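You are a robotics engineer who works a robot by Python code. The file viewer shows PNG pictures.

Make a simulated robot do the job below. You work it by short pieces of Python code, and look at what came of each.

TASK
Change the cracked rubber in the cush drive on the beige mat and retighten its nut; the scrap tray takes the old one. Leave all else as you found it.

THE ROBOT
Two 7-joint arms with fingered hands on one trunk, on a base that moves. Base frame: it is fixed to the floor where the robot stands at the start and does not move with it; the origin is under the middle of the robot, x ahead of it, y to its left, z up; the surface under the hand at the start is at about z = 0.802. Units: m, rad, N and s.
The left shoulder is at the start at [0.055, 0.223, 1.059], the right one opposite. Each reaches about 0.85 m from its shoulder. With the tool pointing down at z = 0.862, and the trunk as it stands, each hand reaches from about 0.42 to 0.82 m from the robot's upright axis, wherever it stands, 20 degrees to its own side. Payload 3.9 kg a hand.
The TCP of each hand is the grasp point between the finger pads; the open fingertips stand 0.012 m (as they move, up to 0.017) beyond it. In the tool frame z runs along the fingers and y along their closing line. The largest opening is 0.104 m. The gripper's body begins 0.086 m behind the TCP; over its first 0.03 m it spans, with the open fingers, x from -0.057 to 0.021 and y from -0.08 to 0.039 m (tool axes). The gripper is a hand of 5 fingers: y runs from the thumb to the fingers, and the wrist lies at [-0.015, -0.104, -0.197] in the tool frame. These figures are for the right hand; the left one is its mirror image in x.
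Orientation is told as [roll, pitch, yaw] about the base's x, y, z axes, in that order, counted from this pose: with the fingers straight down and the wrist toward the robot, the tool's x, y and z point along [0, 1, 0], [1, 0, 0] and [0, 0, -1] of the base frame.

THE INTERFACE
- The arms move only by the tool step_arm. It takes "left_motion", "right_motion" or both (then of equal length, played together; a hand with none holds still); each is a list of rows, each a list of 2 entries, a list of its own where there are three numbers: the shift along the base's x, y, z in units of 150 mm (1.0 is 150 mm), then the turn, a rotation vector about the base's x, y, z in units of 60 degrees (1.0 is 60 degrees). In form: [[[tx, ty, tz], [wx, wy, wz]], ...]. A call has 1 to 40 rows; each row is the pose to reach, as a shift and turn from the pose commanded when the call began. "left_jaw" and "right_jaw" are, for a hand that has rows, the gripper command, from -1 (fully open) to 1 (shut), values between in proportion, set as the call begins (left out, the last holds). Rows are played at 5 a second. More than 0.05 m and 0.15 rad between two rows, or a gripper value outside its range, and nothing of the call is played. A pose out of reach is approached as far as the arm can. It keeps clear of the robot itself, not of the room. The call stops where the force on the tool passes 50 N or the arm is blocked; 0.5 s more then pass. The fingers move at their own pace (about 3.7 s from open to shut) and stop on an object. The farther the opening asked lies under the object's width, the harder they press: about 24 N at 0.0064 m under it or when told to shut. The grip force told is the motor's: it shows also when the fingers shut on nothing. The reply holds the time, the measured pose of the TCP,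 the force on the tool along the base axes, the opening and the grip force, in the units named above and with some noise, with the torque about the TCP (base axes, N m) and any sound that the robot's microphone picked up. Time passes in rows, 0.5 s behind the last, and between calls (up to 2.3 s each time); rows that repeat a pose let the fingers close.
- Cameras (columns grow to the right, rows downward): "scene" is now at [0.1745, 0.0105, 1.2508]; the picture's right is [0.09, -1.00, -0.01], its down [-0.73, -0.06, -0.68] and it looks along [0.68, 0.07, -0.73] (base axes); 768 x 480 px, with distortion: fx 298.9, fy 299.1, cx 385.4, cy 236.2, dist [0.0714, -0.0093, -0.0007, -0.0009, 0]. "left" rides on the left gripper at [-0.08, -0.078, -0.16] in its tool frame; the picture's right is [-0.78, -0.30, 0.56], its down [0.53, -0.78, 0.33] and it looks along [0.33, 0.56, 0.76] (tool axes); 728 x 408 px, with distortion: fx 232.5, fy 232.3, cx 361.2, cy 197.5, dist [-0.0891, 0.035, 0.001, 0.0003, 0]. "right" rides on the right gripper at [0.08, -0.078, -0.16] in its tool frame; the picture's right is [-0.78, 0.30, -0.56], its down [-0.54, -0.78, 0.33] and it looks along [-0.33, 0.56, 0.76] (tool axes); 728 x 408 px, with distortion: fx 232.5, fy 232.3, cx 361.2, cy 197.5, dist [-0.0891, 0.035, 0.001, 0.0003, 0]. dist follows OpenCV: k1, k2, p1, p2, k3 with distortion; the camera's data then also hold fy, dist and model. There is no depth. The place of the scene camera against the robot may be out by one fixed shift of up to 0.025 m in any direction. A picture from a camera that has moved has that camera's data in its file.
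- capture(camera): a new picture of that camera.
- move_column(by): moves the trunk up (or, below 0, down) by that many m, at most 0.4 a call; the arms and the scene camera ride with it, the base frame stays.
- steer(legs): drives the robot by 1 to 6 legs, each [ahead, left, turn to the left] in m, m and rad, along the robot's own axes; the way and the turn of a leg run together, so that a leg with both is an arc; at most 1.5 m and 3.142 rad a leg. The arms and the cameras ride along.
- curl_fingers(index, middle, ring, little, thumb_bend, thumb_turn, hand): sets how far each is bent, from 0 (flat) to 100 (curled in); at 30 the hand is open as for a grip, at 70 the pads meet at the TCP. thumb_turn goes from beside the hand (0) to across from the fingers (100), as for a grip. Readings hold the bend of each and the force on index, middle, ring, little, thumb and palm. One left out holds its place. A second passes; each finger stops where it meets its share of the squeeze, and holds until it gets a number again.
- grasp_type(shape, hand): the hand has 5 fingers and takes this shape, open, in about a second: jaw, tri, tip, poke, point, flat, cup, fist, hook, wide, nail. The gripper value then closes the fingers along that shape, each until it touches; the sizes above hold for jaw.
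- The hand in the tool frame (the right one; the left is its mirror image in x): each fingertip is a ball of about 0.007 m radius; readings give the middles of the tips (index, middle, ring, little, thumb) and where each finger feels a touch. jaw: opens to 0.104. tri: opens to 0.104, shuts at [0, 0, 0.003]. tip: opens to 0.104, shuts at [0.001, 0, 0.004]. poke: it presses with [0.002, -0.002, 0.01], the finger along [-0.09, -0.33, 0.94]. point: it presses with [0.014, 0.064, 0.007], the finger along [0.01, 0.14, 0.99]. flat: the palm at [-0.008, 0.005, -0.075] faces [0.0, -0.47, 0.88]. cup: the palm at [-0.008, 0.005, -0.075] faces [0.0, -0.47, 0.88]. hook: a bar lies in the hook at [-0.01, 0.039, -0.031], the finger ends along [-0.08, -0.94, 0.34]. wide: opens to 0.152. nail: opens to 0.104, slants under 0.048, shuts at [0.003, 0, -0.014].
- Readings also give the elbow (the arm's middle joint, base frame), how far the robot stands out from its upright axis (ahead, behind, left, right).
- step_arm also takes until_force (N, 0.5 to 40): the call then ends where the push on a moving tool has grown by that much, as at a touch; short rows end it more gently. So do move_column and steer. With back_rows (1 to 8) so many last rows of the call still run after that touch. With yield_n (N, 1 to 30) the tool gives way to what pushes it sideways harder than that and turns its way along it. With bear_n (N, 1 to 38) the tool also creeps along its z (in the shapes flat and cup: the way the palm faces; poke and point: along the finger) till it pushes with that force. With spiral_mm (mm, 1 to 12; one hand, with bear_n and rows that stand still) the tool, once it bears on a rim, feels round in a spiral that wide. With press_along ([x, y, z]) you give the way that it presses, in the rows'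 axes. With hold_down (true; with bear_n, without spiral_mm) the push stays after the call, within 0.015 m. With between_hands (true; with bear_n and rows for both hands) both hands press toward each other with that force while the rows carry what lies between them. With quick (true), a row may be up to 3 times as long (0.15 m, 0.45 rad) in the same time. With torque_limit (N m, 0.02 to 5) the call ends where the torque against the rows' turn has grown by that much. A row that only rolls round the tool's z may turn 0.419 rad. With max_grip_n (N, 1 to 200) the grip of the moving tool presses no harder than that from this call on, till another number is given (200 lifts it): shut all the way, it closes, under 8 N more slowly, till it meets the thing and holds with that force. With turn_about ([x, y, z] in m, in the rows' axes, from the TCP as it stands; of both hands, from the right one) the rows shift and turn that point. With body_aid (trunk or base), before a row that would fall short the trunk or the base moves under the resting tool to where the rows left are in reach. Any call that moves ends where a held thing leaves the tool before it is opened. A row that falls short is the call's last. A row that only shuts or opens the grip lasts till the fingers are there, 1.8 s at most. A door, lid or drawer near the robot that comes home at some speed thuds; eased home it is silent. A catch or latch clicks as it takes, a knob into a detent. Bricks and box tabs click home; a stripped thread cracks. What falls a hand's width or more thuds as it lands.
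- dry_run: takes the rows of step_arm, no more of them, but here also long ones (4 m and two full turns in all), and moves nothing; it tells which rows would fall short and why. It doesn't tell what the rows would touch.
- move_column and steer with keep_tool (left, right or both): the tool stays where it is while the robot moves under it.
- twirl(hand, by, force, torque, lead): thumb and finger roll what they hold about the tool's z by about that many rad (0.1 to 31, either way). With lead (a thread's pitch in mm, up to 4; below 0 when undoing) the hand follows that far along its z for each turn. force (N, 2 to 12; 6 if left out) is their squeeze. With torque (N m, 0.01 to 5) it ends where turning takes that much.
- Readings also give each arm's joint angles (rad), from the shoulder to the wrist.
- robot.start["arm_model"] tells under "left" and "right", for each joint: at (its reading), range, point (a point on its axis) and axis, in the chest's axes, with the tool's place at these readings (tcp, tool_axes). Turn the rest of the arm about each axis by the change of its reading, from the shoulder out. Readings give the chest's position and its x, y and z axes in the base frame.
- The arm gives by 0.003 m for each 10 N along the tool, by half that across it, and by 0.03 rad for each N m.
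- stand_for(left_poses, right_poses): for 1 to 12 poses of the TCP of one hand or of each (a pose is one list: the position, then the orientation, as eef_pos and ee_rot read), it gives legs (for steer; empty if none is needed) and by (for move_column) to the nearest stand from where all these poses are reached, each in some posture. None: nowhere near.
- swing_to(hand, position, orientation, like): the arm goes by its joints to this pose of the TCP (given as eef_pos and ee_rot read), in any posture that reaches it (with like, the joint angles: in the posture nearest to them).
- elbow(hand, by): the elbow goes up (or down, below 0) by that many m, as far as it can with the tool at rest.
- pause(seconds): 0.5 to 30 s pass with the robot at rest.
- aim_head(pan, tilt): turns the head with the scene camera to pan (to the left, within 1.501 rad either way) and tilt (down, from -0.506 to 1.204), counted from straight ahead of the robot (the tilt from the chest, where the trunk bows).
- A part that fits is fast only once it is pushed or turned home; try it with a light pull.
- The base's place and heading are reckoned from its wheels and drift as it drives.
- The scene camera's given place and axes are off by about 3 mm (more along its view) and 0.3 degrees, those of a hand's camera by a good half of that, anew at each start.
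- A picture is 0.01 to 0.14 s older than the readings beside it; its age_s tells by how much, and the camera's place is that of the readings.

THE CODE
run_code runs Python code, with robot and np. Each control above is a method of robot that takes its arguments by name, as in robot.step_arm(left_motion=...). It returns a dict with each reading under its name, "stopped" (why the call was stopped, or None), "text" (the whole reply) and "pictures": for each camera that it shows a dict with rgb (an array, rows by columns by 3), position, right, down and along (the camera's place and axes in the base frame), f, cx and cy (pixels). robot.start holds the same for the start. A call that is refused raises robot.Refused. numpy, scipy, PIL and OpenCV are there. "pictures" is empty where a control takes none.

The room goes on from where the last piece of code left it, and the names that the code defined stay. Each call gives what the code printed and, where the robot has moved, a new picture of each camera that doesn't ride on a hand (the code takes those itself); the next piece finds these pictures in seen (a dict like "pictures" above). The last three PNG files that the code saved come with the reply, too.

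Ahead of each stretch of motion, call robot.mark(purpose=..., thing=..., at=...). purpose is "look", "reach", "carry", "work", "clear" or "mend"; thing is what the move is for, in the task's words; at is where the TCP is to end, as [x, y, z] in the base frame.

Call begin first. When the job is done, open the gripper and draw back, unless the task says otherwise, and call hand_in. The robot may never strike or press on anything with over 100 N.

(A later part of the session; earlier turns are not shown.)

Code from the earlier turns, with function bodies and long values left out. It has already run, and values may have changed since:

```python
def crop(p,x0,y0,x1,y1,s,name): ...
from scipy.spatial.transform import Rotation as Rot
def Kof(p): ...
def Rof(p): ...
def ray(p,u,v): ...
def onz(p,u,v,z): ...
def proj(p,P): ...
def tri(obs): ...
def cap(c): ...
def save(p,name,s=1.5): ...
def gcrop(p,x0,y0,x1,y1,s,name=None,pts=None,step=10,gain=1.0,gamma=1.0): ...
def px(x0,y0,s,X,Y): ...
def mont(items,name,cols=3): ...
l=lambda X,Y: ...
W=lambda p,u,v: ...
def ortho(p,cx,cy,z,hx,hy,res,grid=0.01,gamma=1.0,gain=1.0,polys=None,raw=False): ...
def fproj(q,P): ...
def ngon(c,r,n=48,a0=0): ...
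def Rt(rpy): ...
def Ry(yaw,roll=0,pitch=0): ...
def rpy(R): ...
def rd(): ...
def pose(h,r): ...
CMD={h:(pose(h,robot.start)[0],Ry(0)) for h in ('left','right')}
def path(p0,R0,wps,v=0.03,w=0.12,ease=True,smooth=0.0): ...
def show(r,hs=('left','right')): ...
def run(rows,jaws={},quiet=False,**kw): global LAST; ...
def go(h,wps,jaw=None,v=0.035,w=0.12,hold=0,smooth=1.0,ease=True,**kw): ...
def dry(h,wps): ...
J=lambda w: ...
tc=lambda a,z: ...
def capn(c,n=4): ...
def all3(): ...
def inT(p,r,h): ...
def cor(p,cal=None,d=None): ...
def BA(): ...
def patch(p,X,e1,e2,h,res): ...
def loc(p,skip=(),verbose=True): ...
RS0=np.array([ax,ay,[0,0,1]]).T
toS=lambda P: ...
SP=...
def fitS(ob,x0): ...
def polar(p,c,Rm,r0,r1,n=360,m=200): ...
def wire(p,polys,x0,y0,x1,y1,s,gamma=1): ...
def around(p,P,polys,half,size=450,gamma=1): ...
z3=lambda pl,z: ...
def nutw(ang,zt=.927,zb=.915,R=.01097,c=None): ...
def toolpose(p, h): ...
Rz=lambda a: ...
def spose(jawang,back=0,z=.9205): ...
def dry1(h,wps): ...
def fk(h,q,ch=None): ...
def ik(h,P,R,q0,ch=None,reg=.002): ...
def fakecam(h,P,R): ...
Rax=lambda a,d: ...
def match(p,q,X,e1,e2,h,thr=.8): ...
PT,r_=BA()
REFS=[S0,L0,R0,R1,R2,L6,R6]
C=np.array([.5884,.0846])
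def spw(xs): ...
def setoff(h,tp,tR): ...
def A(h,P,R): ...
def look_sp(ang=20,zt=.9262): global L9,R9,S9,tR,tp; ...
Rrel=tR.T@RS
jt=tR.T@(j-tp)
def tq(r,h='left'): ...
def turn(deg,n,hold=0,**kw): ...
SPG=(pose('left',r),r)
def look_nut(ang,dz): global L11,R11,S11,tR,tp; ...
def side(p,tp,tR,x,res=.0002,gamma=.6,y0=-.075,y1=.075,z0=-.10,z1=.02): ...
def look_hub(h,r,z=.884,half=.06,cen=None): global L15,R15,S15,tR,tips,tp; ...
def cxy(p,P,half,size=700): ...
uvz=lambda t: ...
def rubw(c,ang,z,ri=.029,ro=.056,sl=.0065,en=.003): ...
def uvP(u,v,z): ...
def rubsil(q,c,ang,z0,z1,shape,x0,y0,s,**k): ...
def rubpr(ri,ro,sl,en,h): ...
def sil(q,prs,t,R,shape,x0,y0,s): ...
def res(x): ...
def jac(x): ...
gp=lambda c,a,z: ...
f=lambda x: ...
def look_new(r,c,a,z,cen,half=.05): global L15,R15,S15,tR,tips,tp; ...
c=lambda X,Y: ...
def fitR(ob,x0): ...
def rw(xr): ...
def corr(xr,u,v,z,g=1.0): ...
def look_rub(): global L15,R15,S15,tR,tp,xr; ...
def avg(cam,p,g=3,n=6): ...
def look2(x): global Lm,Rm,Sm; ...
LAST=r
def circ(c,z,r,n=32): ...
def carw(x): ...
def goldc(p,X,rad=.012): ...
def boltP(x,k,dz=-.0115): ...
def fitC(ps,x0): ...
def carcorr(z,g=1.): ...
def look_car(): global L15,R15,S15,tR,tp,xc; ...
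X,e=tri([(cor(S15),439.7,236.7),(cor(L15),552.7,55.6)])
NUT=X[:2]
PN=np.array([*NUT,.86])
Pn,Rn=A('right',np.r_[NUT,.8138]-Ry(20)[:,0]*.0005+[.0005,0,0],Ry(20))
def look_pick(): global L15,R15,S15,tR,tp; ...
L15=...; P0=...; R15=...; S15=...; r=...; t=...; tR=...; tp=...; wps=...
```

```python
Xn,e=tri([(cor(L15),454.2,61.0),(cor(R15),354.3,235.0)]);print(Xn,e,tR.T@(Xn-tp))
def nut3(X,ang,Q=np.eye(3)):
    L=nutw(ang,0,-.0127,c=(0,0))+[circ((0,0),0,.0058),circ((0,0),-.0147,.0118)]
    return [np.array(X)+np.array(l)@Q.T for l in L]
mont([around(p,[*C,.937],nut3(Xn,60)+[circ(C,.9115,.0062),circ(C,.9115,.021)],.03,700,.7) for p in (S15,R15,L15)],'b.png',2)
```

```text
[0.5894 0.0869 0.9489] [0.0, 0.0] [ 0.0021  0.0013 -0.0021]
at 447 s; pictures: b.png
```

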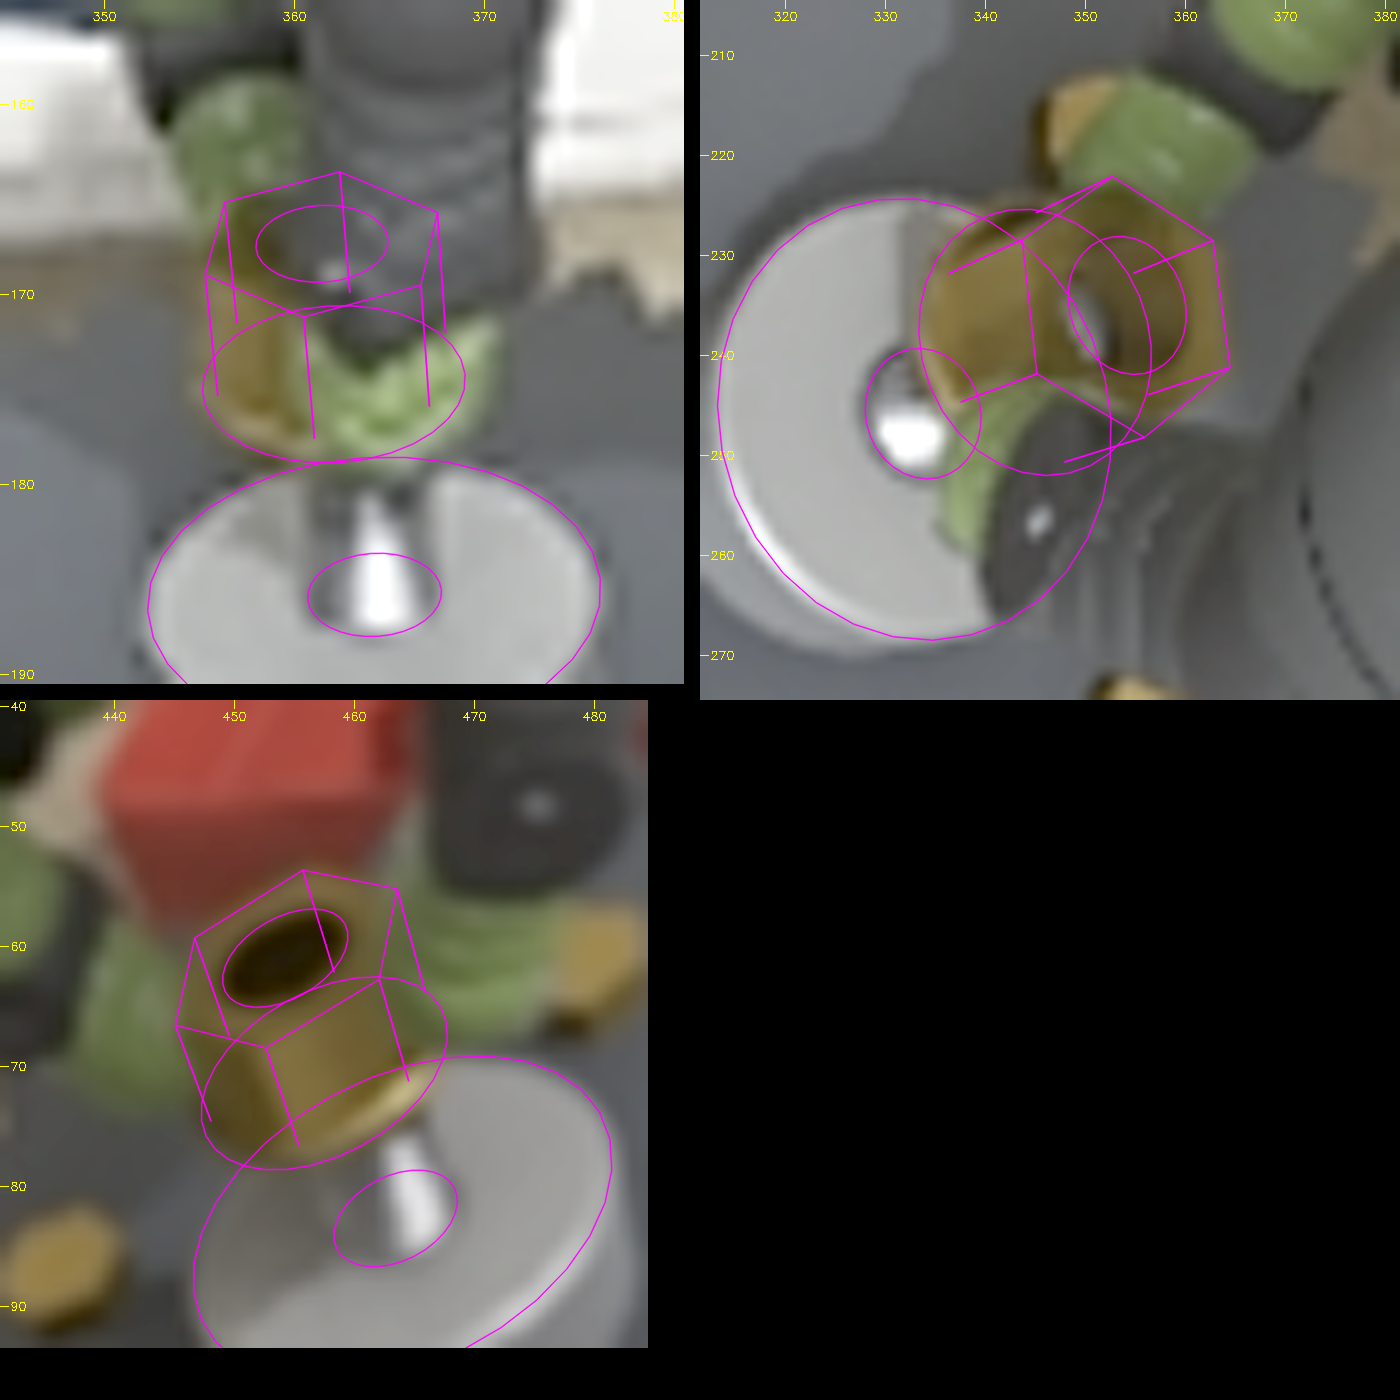

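```python
P0,R0=CMD['right'];d=np.array([-.0013,-.0024,0])
wps=[(P0+d+[0,0,-.0015],R0),(P0+d+[0,0,-.021],R0)]
nrel=tR.T@(Xn-tp)
robot.mark(purpose='carry',thing='nut',at=list(map(float,wps[-1][0])))
r=go('right',wps,v=[.0015,.0014],smooth=0,ease=False,until_force=2.5)
def look_n2(ang=60,X=None):
    global S15,L15,R15,tp,tR
    S15,L15,R15=all3()
    for p in (S15,L15,R15): loc(p,verbose=False)
    tp,tR=toolpose(R15,'right');X=tp+tR@nrel if X is None else X;print(tp,np.degrees(rpy(tR)),'nut',X)
    mont([around(p,[*C,.927],w,.03,600,.7) for w in (nut3(X,ang)+[circ(C,.9115,.021)],[]) for p in (R15,L15)],'b.png',2)
look_n2()
```

```text
t 450.9 stopped: stopped in row 16 (right hand): the force on the tool changed by as much as was asked; the commanded pose now lies on the row's line, as far along as the tool got
right joints allow a turn about the tool's z of: [1.571, -0.349] | stopped in row 16 (right hand): the force on the tool changed by as much as was asked; the commanded pose now lies on the row's line, as far along as the tool got
right pos [0.5864, 0.0828, 0.9305] rot [ 0.1 -0.2 30.3] F [0.4, 1.5, 0.2] M [0.03, -0.03, 0.0] w 0.014 gf 9.6 ff [9.8, 0.0, 0.1, 0.0, 9.0, 0.0]
   right_touch [[-0.0003, 0.0118, 0.0038], None, None, None, [-0.0004, -0.0069, 0.0034]]
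   right joints allow a turn about the tool's z of [1.571, -0.349]
[0.5888 0.0827 0.929 ] [ 0.1356 -0.1776 30.1896] nut [0.5888 0.0852 0.9311]
at 451 s; pictures: scene, b.png
```

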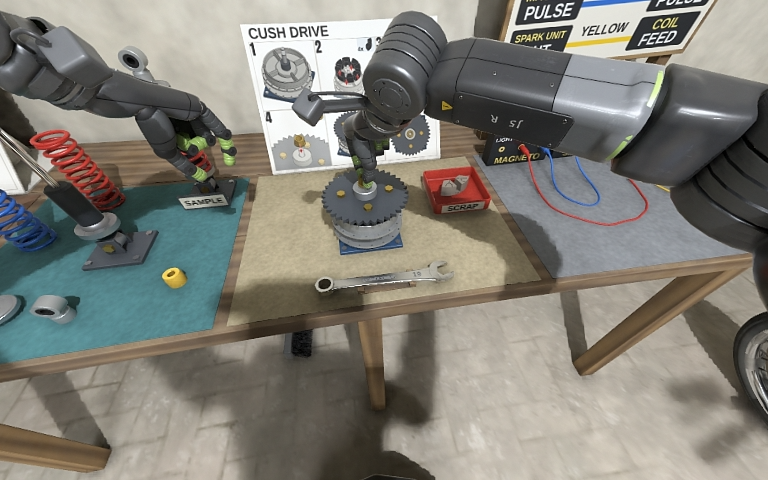

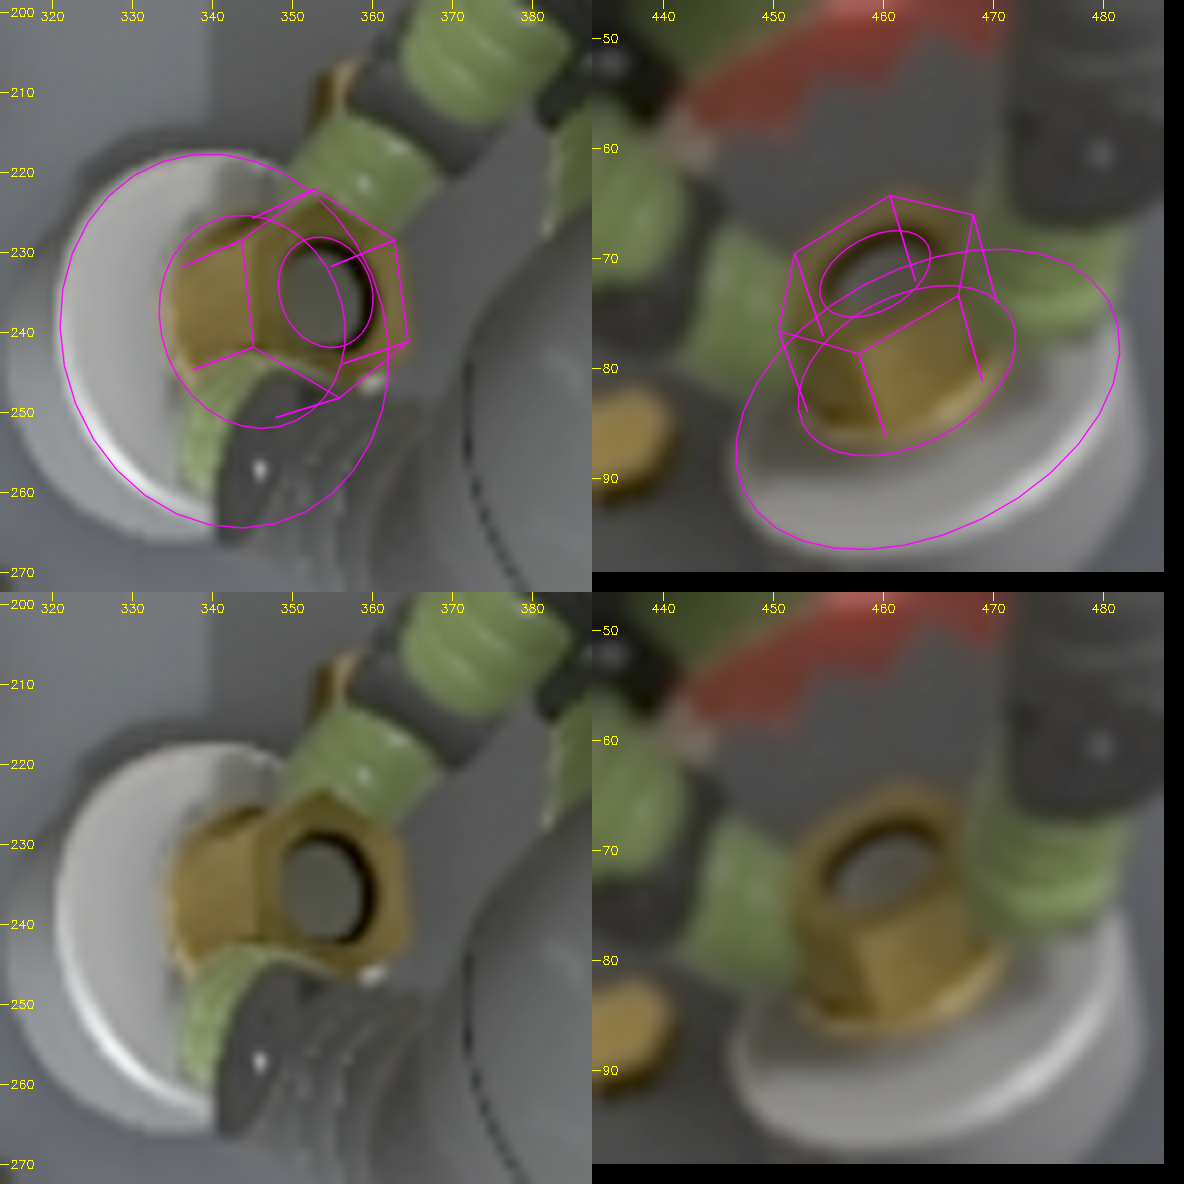

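```python
robot.mark(purpose='work',thing='nut',at=[float(C[0]),float(C[1]),.9245])
r=robot.twirl(hand='right',by=25,lead=1.25,force=6);LAST=r;CMD['right']=pose('right',r);show(r,['right'])
look_n2()
```

```text
t 535.9 stopped: None
fingers rolled: 24.993 | strokes: 30
right pos [0.5834, 0.0827, 0.9219] rot [ -0.2  -0.5 -38.4] F [0.9, 0.4, -0.4] M [-0.04, 0.0, 0.0] w 0.0337 gf 0.1 ff [0.9, 0.0, 0.0, 0.0, 0.1, 0.0]
   right_mean force [-1.35, -0.56, 2.94]
   right_touch [[0.0003, 0.0211, 0.0098], None, None, None, None]
[0.5835 0.0825 0.9218] [ -0.1683  -0.5296 -38.5908] nut [0.5859 0.0834 0.9239]
at 536 s; pictures: scene, b.png
```

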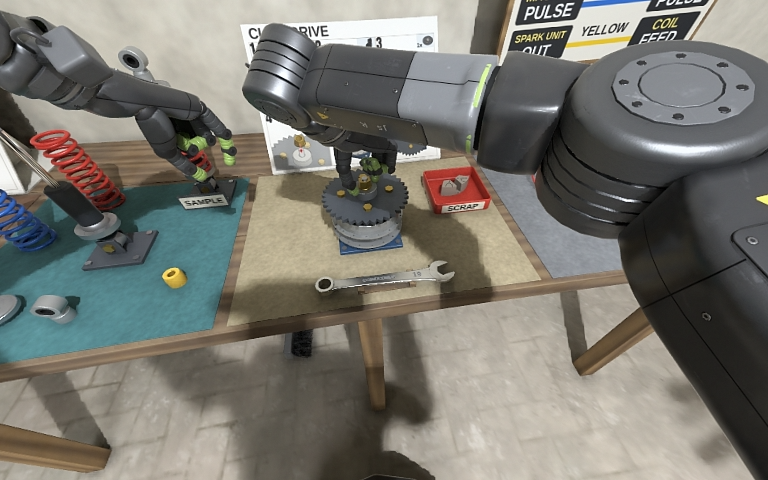

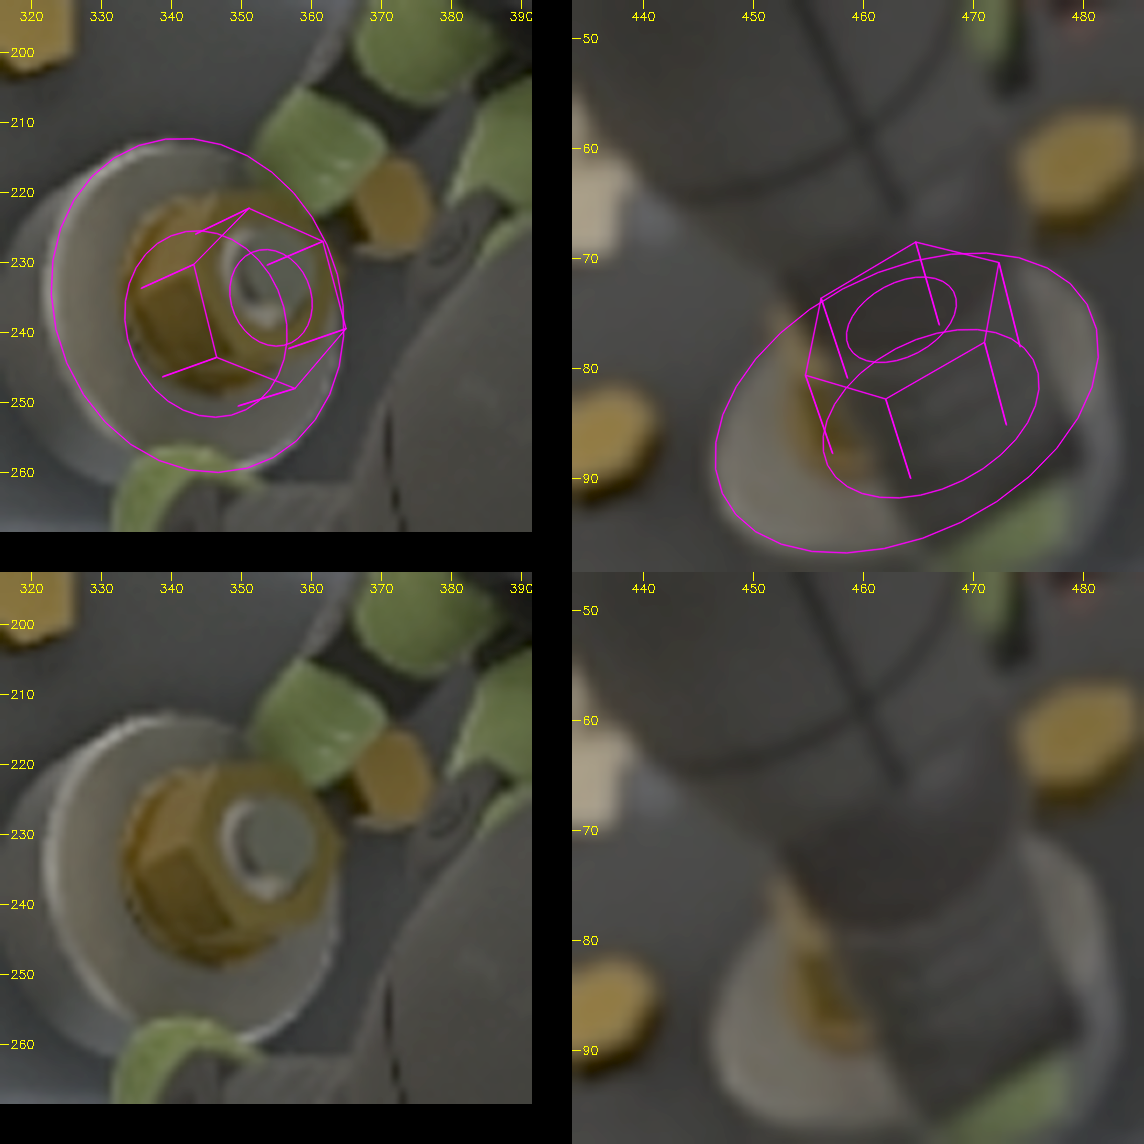

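```python
Rm=avg('right',R15,2.2);Sm=avg('scene',S15,1.5)
def nov(p,ang,dz=0,half=.022,size=620,on=True): return around(p,[*C,.921],(nut3([*C,.9262+dz],ang)+[circ(C,.9287,.005),circ(C,.9115,.021)]) if on else [],half,size,.8)
mont([nov(Rm,25),nov(Rm,25,on=False),nov(Sm,25),nov(Sm,25,on=False),nov(REFS[0],20),nov(REFS[4],20)],'a.png',2)
```

```text
at 536 s; pictures: a.png
```

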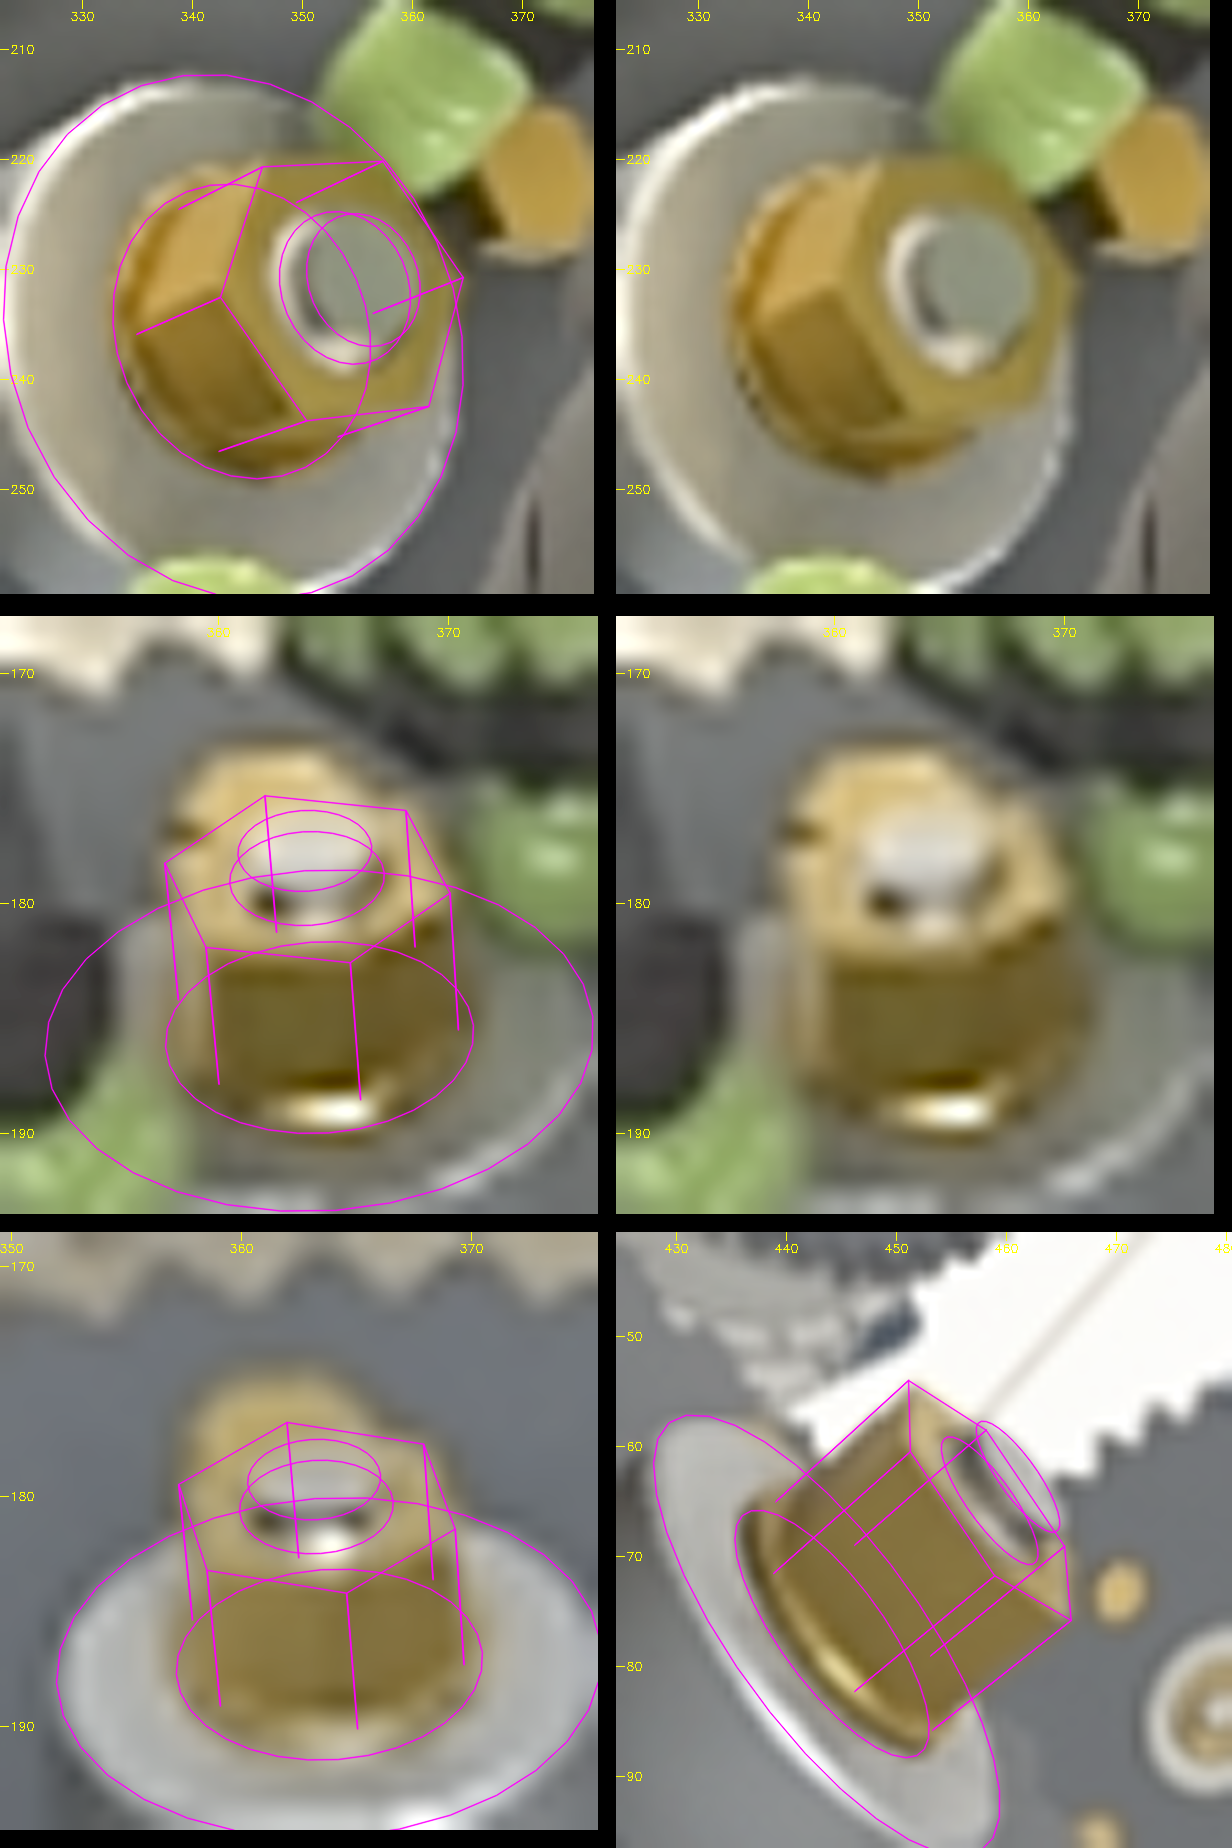

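```python
setoff('right',tp,tR)
Rg=Ry(-5);Pg,Rg=A('right',np.r_[C,.9252]-Rg@[.001,.001,0],Rg)
P0,R0=CMD['right']
wps=[(P0+[.002,.001,.003],R0),(Pg,Rg)]
print(dry1('right',wps+[(Pg,Ry(-50))]))
robot.mark(purpose='work',thing='nut',at=list(map(float,Pg)))
r=go('right',wps,v=.003,w=.11)
look_n2(25,np.r_[C,.9262]);print(tR.T@(np.r_[C,.9262]-tp),r['right_fingertips'])
```

```text
every row is in reach
t 538.2 stopped: None
right joints allow a turn about the tool's z of: [0.873, -1.047]
right pos [0.5866, 0.0829, 0.9245] rot [-0.1  0.1 -5. ] F [1.2, 0.6, 0.3] M [0.02, -0.02, 0.04] w 0.0322 gf 0.1 ff [0.0, 0.0, 0.0, 0.0, 0.1, 0.0]
   right joints allow a turn about the tool's z of [0.873, -1.047]
[0.5886 0.0828 0.9243] [-0.0513 -0.0822 -5.0243] nut [0.5884 0.0846 0.9262]
[ 0.0018 -0.0004 -0.0019] [[0.0001, 0.0229, 0.0041], [-0.0082, -0.0031, -0.0478], [-0.0256, -0.0071, -0.0551], [-0.0356, -0.0093, -0.0624], [0.0004, -0.0232, 0.0031]]
at 538 s; pictures: scene, b.png
```

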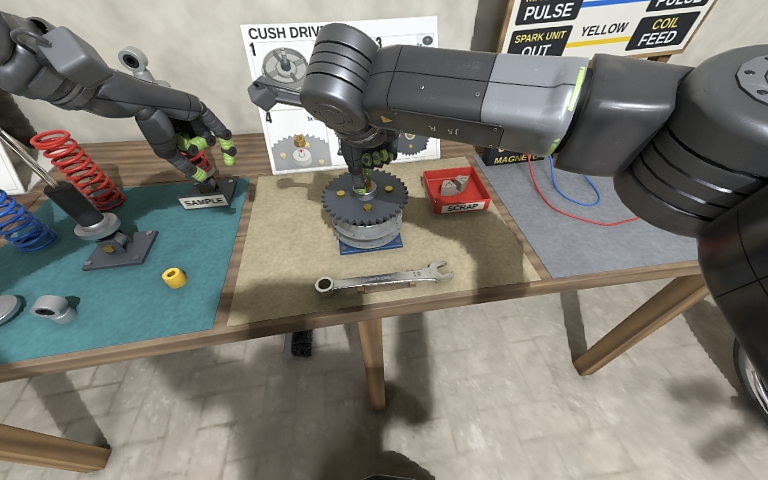

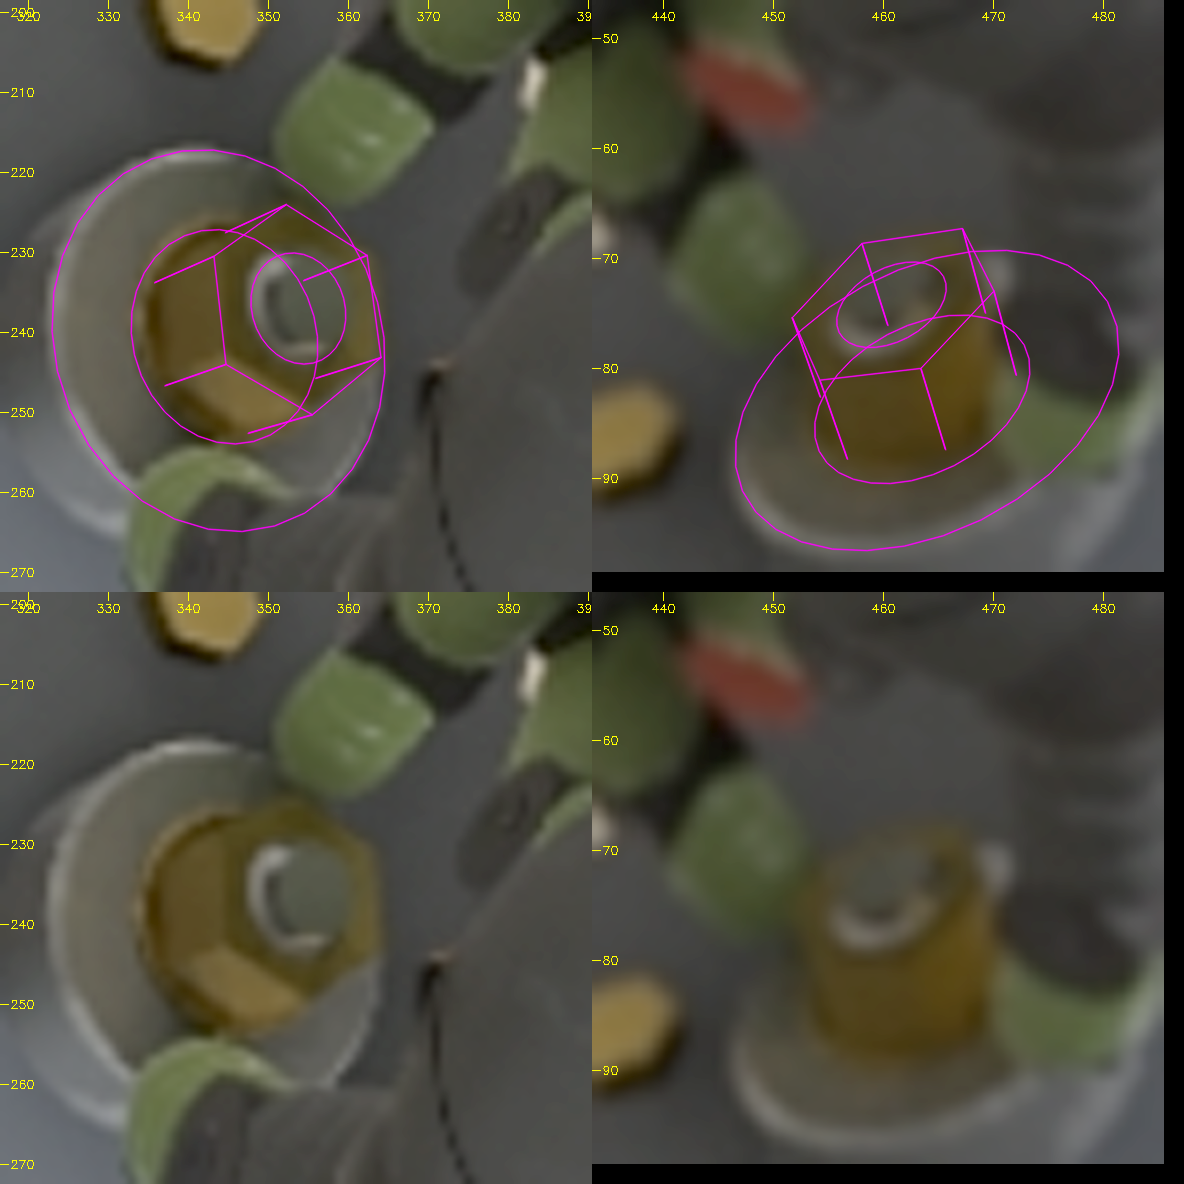

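```python
P0,R0=CMD['right']
r=go('right',[(P0+[0,.0014,0],R0)],jaw=1,hold=5,max_grip_n=20)
rows=[[[0,0,0],[0,0,-42/60*(i+1)/14]] for i in range(14)]
r=run({'right':rows},torque_limit=.12)
look_n2(np.degrees(r['right_ee_rot'][2])+30,np.r_[C,.9262]);print(r['right_fingertips'])
```

```text
t 539.9 stopped: None
right joints allow a turn about the tool's z of: [0.873, -1.047]
right pos [0.5881, 0.0846, 0.9247] rot [-0.1  0.1 -5.2] F [0.1, 0.4, -0.8] M [-0.01, -0.03, -0.01] w 0.0157 gf 20.3 ff [17.3, 0.1, 0.1, 0.0, 17.0, 0.1]
   right_mean force [0.21, -0.06, -0.01]
   right_touch [[0.0014, 0.011, 0.0039], None, None, None, [-0.0001, -0.0079, 0.0017]]
   right joints allow a turn about the tool's z of [0.873, -1.047]
t 542.0 stopped: stopped in row 6 (right hand): the torque grew by the amount asked; the commanded pose is now the measured one
right joints allow a turn about the tool's z of: [0.698, -1.222] | stopped in row 6 (right hand): the torque grew by the amount asked; the commanded pose is now the measured one
right pos [0.5885, 0.0834, 0.9242] rot [  0.1   0.1 -21.1] F [-2.9, -2.7, -0.5] M [-0.03, -0.02, -0.03] w 0.0151 gf 20.4 ff [16.1, 0.0, 0.0, 0.0, 18.5, 0.0]
   right_touch [[0.0049, 0.0102, 0.0041], None, None, None, [0.0002, -0.0081, 0.0019]]
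   right joints allow a turn about the tool's z of [0.698, -1.222]
[0.5881 0.0835 0.9241] [  0.075    0.1409 -21.1511] nut [0.5884 0.0846 0.9262]
[[0.0048, 0.014, 0.0036], [-0.0089, -0.0026, -0.0589], [-0.0253, -0.0055, -0.0649], [-0.0375, -0.0045, -0.0702], [-0.001, -0.0136, 0.002]]
at 542 s; pictures: scene, b.png
```

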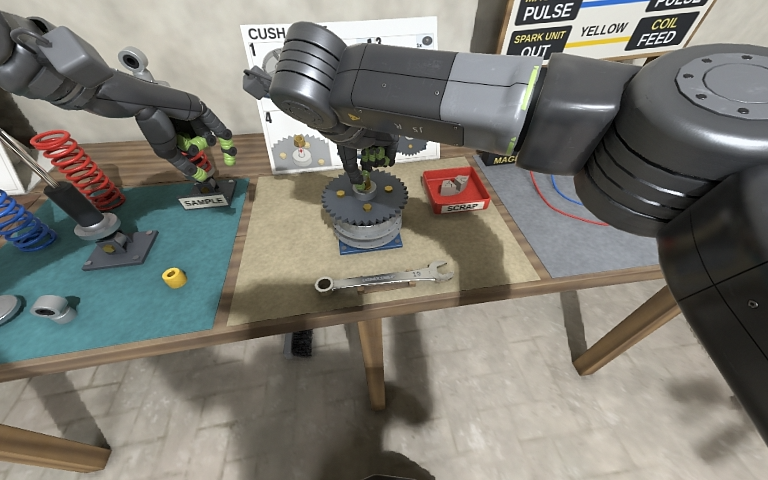

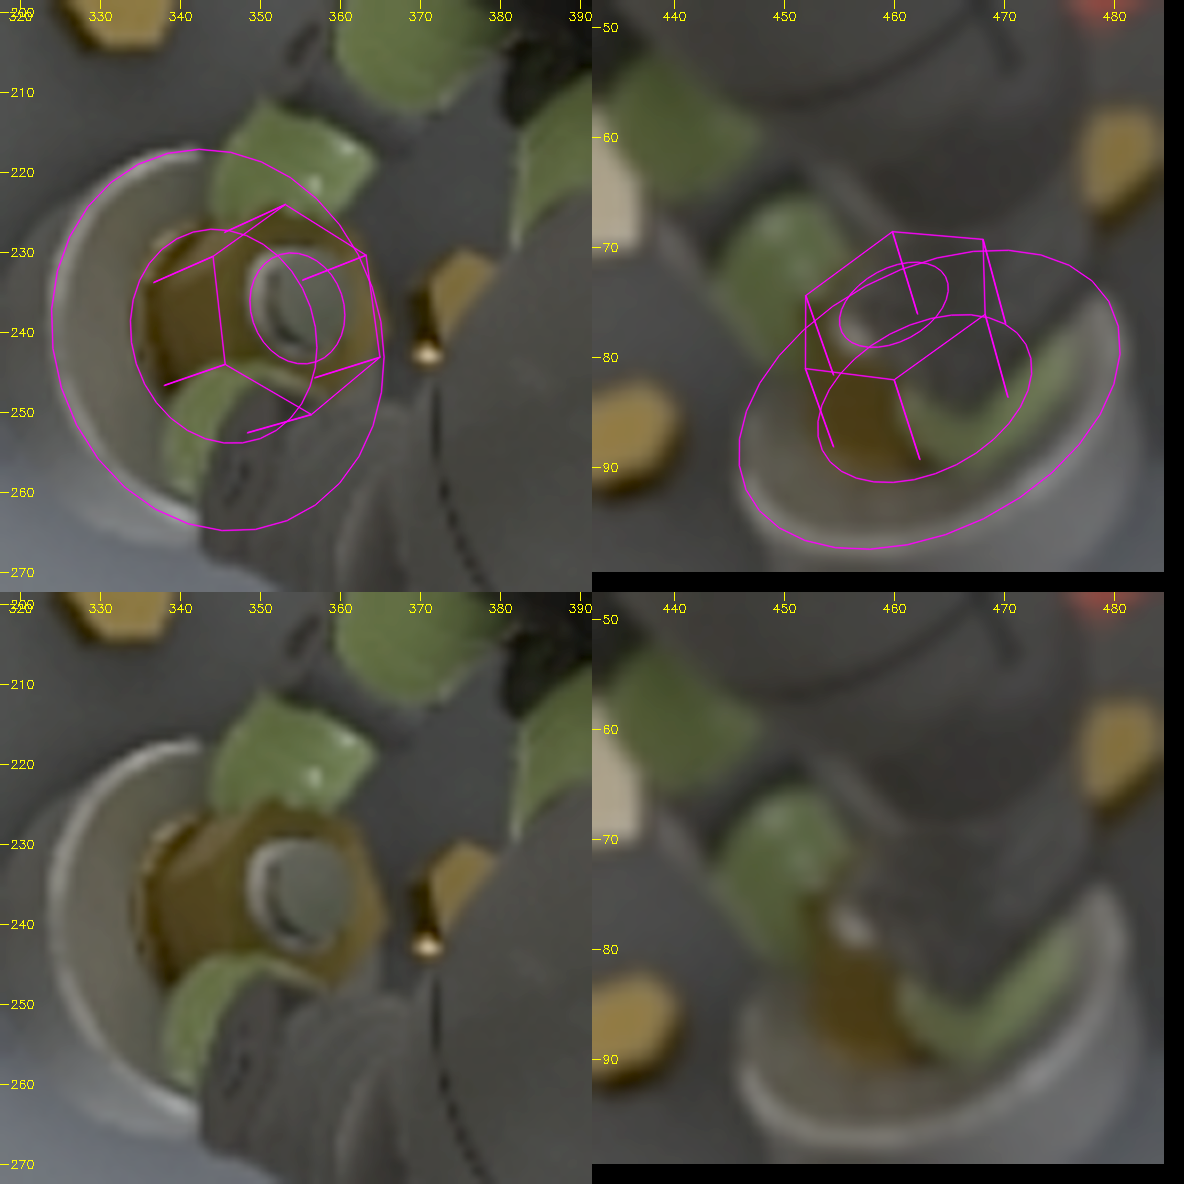

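```python
P0,R0=CMD['right'];PKR=np.array([.55,-.21,.99])
wps=[(P0+[0,0,.035],Ry(-20)),(np.array([.575,0,.985]),Ry(-5)),(PKR,Ry(20))]
t=dry1('right',wps);print(t)
if t.startswith('every'):
    robot.mark(purpose='clear',thing='nut',at=list(map(float,PKR)))
    r=run({'right':[[[0,0,0],[0,0,0]]]},{'right':J(.038)},quiet=True);print(r['right_width'],r['right_finger forces'])
    r=go('right',wps,v=[.012,.025,.035])
    S9,L9,R9=all3()
    for p in (S9,L9,R9): loc(p)
    mont([nov(p,24,on=o,size=500) for o in (True,False) for p in (S9,L9,R9)],'a.png',3)
    print(SPG[:2] if isinstance(SPG,(tuple,list)) else SPG, SP, Rrel, jt, RS0, PT['ring'])
    xs0=np.r_[PT['ring'],Rot.from_matrix(RS0).as_euler('xyz')]
    mont([around(p,PT['ring']+RS0@SP['jaw']/2,spw(xs0)[:1],.135,900,.8) for p in (S9,R9)],'b.png',2)
```

```text
every row is in reach
0.0393 [0.0, 0.0, 0.0, 0.0, 0.0, 0.0]
t 547.4 stopped: None
right joints allow a turn about the tool's z of: [2.793, -0.175]
right pos [0.5502, -0.2073, 0.9928] rot [ 0.2 -0.1 20.2] F [0.2, -0.8, -0.2] M [0.0, -0.01, 0.01] w 0.0393 gf 0.1 ff [0.0, 0.0, 0.1, 0.0, 0.0, 0.0]
   right joints allow a turn about the tool's z of [2.793, -0.175]
scene [ 0.0002 -0.0002 -0.0001 -0.0003 -0.0003 -0.0002] {'bl': 0.1, 'br': 0.4, 'bn': 0.6, 'bf': 0.2, 'basebolt_l': 0.1, 'basebolt_r': 0.0, 'mat_nl': 0.1, 'mat_nr': 0.1, 'card0': 0.2, 'card1': 0.0, 'card2': 0.0, 'card3': 0.0, 'card5': 0.0}
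left [-0.0003  0.0005 -0.0006 -0.0023  0.0013 -0.0003] {'bl': 0.2, 'br': 0.4, 'bn': 0.6, 'bf': 0.2, 'basebolt_l': 0.4, 'mat_nl': 0.2, 'card0': 0.3, 'card1': 0.1, 'card2': 0.8, 'card5': 0.1}
right [ 0.0009 -0.0002  0.0003  0.0005  0.0014  0.0005] {'br': 0.6, 'bn': 0.7, 'bf': 0.7, 'mat_nr': 0.4, 'card0': 0.5}
((array([0.4639, 0.0293, 0.8203]), array([[-0.0848,  0.9946,  0.0605],
       [ 0.9924,  0.0898, -0.0838],
       [-0.0888,  0.053 , -0.9946]])), {'stopped': None, 'text': "time_s: 62.1\nleft_eef_pos: [0.4639, 0.0293, 0.8203]\nleft_ee_rot: [-0.089, -0.053, 0.09]\nleft_force: [0.1, 0.0, 0.4]\nleft_mean force: [0.17, -0.08, -0.1]\nleft_moment: [0.0, -0.02, -0.04]\nleft_width: 0.036\nleft_gripper_force: 0.1\nleft_shape: jaw\nleft_bend: [56.0, 56.0, 57.0, 56.0, 55.0, 100.0]\nleft_finger forces: [0.0, 0.0, 0.1, 0.0, 0.0, 0.1]\nleft_fingertips: [[-0.006, 0.0245, 0.0039], [0.0104, 0.0252, 0.0038], [0.0286, 0.025, -0.0001], [0.0418, 0.0271, -0.0123], [-0.0003, -0.0255, 0.0029]]\nleft_joint angles: [1.705, 0.466, -1.714, 2.138, 0.768, -1.539, 1.852]\nleft_elbow: [0.3544, 0.3486, 1.0472]\nright_eef_pos: [0.548, -0.2106, 0.9889]\nright_ee_rot: [-0.003, -0.005, 0.344]\nright_force: [-0.5, 0.2, 0.1]\nright_mean force: [-0.15, -0.17, 0.04]\nright_moment: [0.03, 0.0, 0.03]\nright_width: 0.0367\nright_gripper_force: 0.0\nright_shape: jaw\nright_bend: [57.0, 56.0, 57.0, 56.0, 56.0, 100.0]\nright_finger forces: [0.1, 0.1, 0.0, 0.0, 0.0, 0.0]\nright_fingertips: [[0.0062, 0.0248, 0.0037], [-0.0111, 0.0255, 0.0036], [-0.0282, 0.0248, -0.0002], [-0.042, 0.0279, -0.012], [0.0003, -0.0252, 0.0037]]\nright_joint angles: [1.768, 0.916, -1.208, 1.819, -1.796, 1.393, -2.595]\nright_elbow: [0.2688, -0.4688, 1.0759]\nleft joints allow a turn about the tool's z of: [1.222, -1.396]\ntrunk travel left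 (down, up): [-0.181, 0.21]\nrobot x, y, heading: [0.0013, 0.001, 0.005]\nstands out: [0.615, 0.421, 0.415, 0.548]\nchest position: [0.0189, 0.0, 1.0644]\nchest axes: [[0.9873, 0.0001, -0.1589], [0.0, 1.0, 0.0009], [0.1589, -0.0009, 0.9873]]\nhead pan, tilt: [0.093, 0.661]", 'time_s': 62.1, 'left_eef_pos': [0.4639, 0.0293, 0.8203], 'left_ee_rot': [-0.089, -0.053, 0.09], 'left_force': [0.1, 0.0, 0.4], 'left_mean force': [0.17, -0.08, -0.1], 'left_moment': [0.0, -0.02, -0.04], 'left_width': 0.036, 'left_gripper_force': 0.1, 'left_shape': 'jaw', 'left_bend': [56.0, 56.0, 57.0, 56.0, 55.0, 100.0], 'left_finger forces': [0.0, 0.0, 0.1, 0.0, 0.0, 0.1], 'left_fingertips': [[-0.006, 0.0245, 0.0039], [0.0104, 0.0252, 0.0038], [0.0286, 0.025, -0.0001], [0.0418, 0.0271, -0.0123], [-0.0003, -0.0255, 0.0029]], 'left_joint angles': [1.705, 0.466, -1.714, 2.138, 0.768, -1.539, 1.852], 'left_elbow': [0.3544, 0.3486, 1.0472], 'right_eef_pos': [0.548, -0.2106, 0.9889], 'right_ee_rot': [-0.003, -0.005, 0.344], 'right_force': [-0.5, 0.2, 0.1], 'right_mean force': [-0.15, -0.17, 0.04], 'right_moment': [0.03, 0.0, 0.03], 'right_width': 0.0367, 'right_gripper_force': 0.0, 'right_shape': 'jaw', 'right_bend': [57.0, 56.0, 57.0, 56.0, 56.0, 100.0], 'right_finger forces': [0.1, 0.1, 0.0, 0.0, 0.0, 0.0], 'right_fingertips': [[0.0062, 0.0248, 0.0037], [-0.0111, 0.0255, 0.0036], [-0.0282, 0.0248, -0.0002], [-0.042, 0.0279, -0.012], [0.0003, -0.0252, 0.0037]], 'right_joint angles': [1.768, 0.916, -1.208, 1.819, -1.796, 1.393, -2.595], 'right_elbow': [0.2688, -0.4688, 1.0759], "left joints allow a turn about the tool's z of": [1.222, -1.396], 'trunk travel left (down, up)': [-0.181, 0.21], 'robot x, y, heading': [0.0013, 0.001, 0.005], 'stands out': [0.615, 0.421, 0.415, 0.548], 'chest position': [0.0189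, 0.0, 1.0644], 'chest axes': [[0.9873, 0.0001, -0.1589], [0.0, 1.0, 0.0009], [0.1589, -0.0009, 0.9873]], 'head pan, tilt': [0.093, 0.661], 'pictures': {}}) {'ring': array([0., 0., 0.]), 'n19': array([ 0.1556,  0.0007, -0.0024]), 'tipN': array([ 0.2174, -0.002 , -0.002 ]), 'tipF': array([ 0.2122,  0.0174, -0.002 ]), 'inN': array([ 0.198 , -0.0072, -0.002 ]), 'inF': array([ 0.1928,  0.0122, -0.002 ]), 'jaw': array([ 0.201,  0.004, -0.006]), 'thr': array([ 0.1899,  0.001 , -0.002 ])} [[-0.9849  0.1487 -0.0882]
 [ 0.1437  0.9878  0.0602]
 [ 0.0961  0.0466 -0.9943]] [-0.0909  0.0158  0.0125] [[ 0.2317  0.9728  0.    ]
 [-0.9728  0.2317  0.    ]
 [ 0.     -0.      1.    ]] [0.4365 0.1352 0.8231]
at 547 s; pictures: scene, a.png, b.png
```

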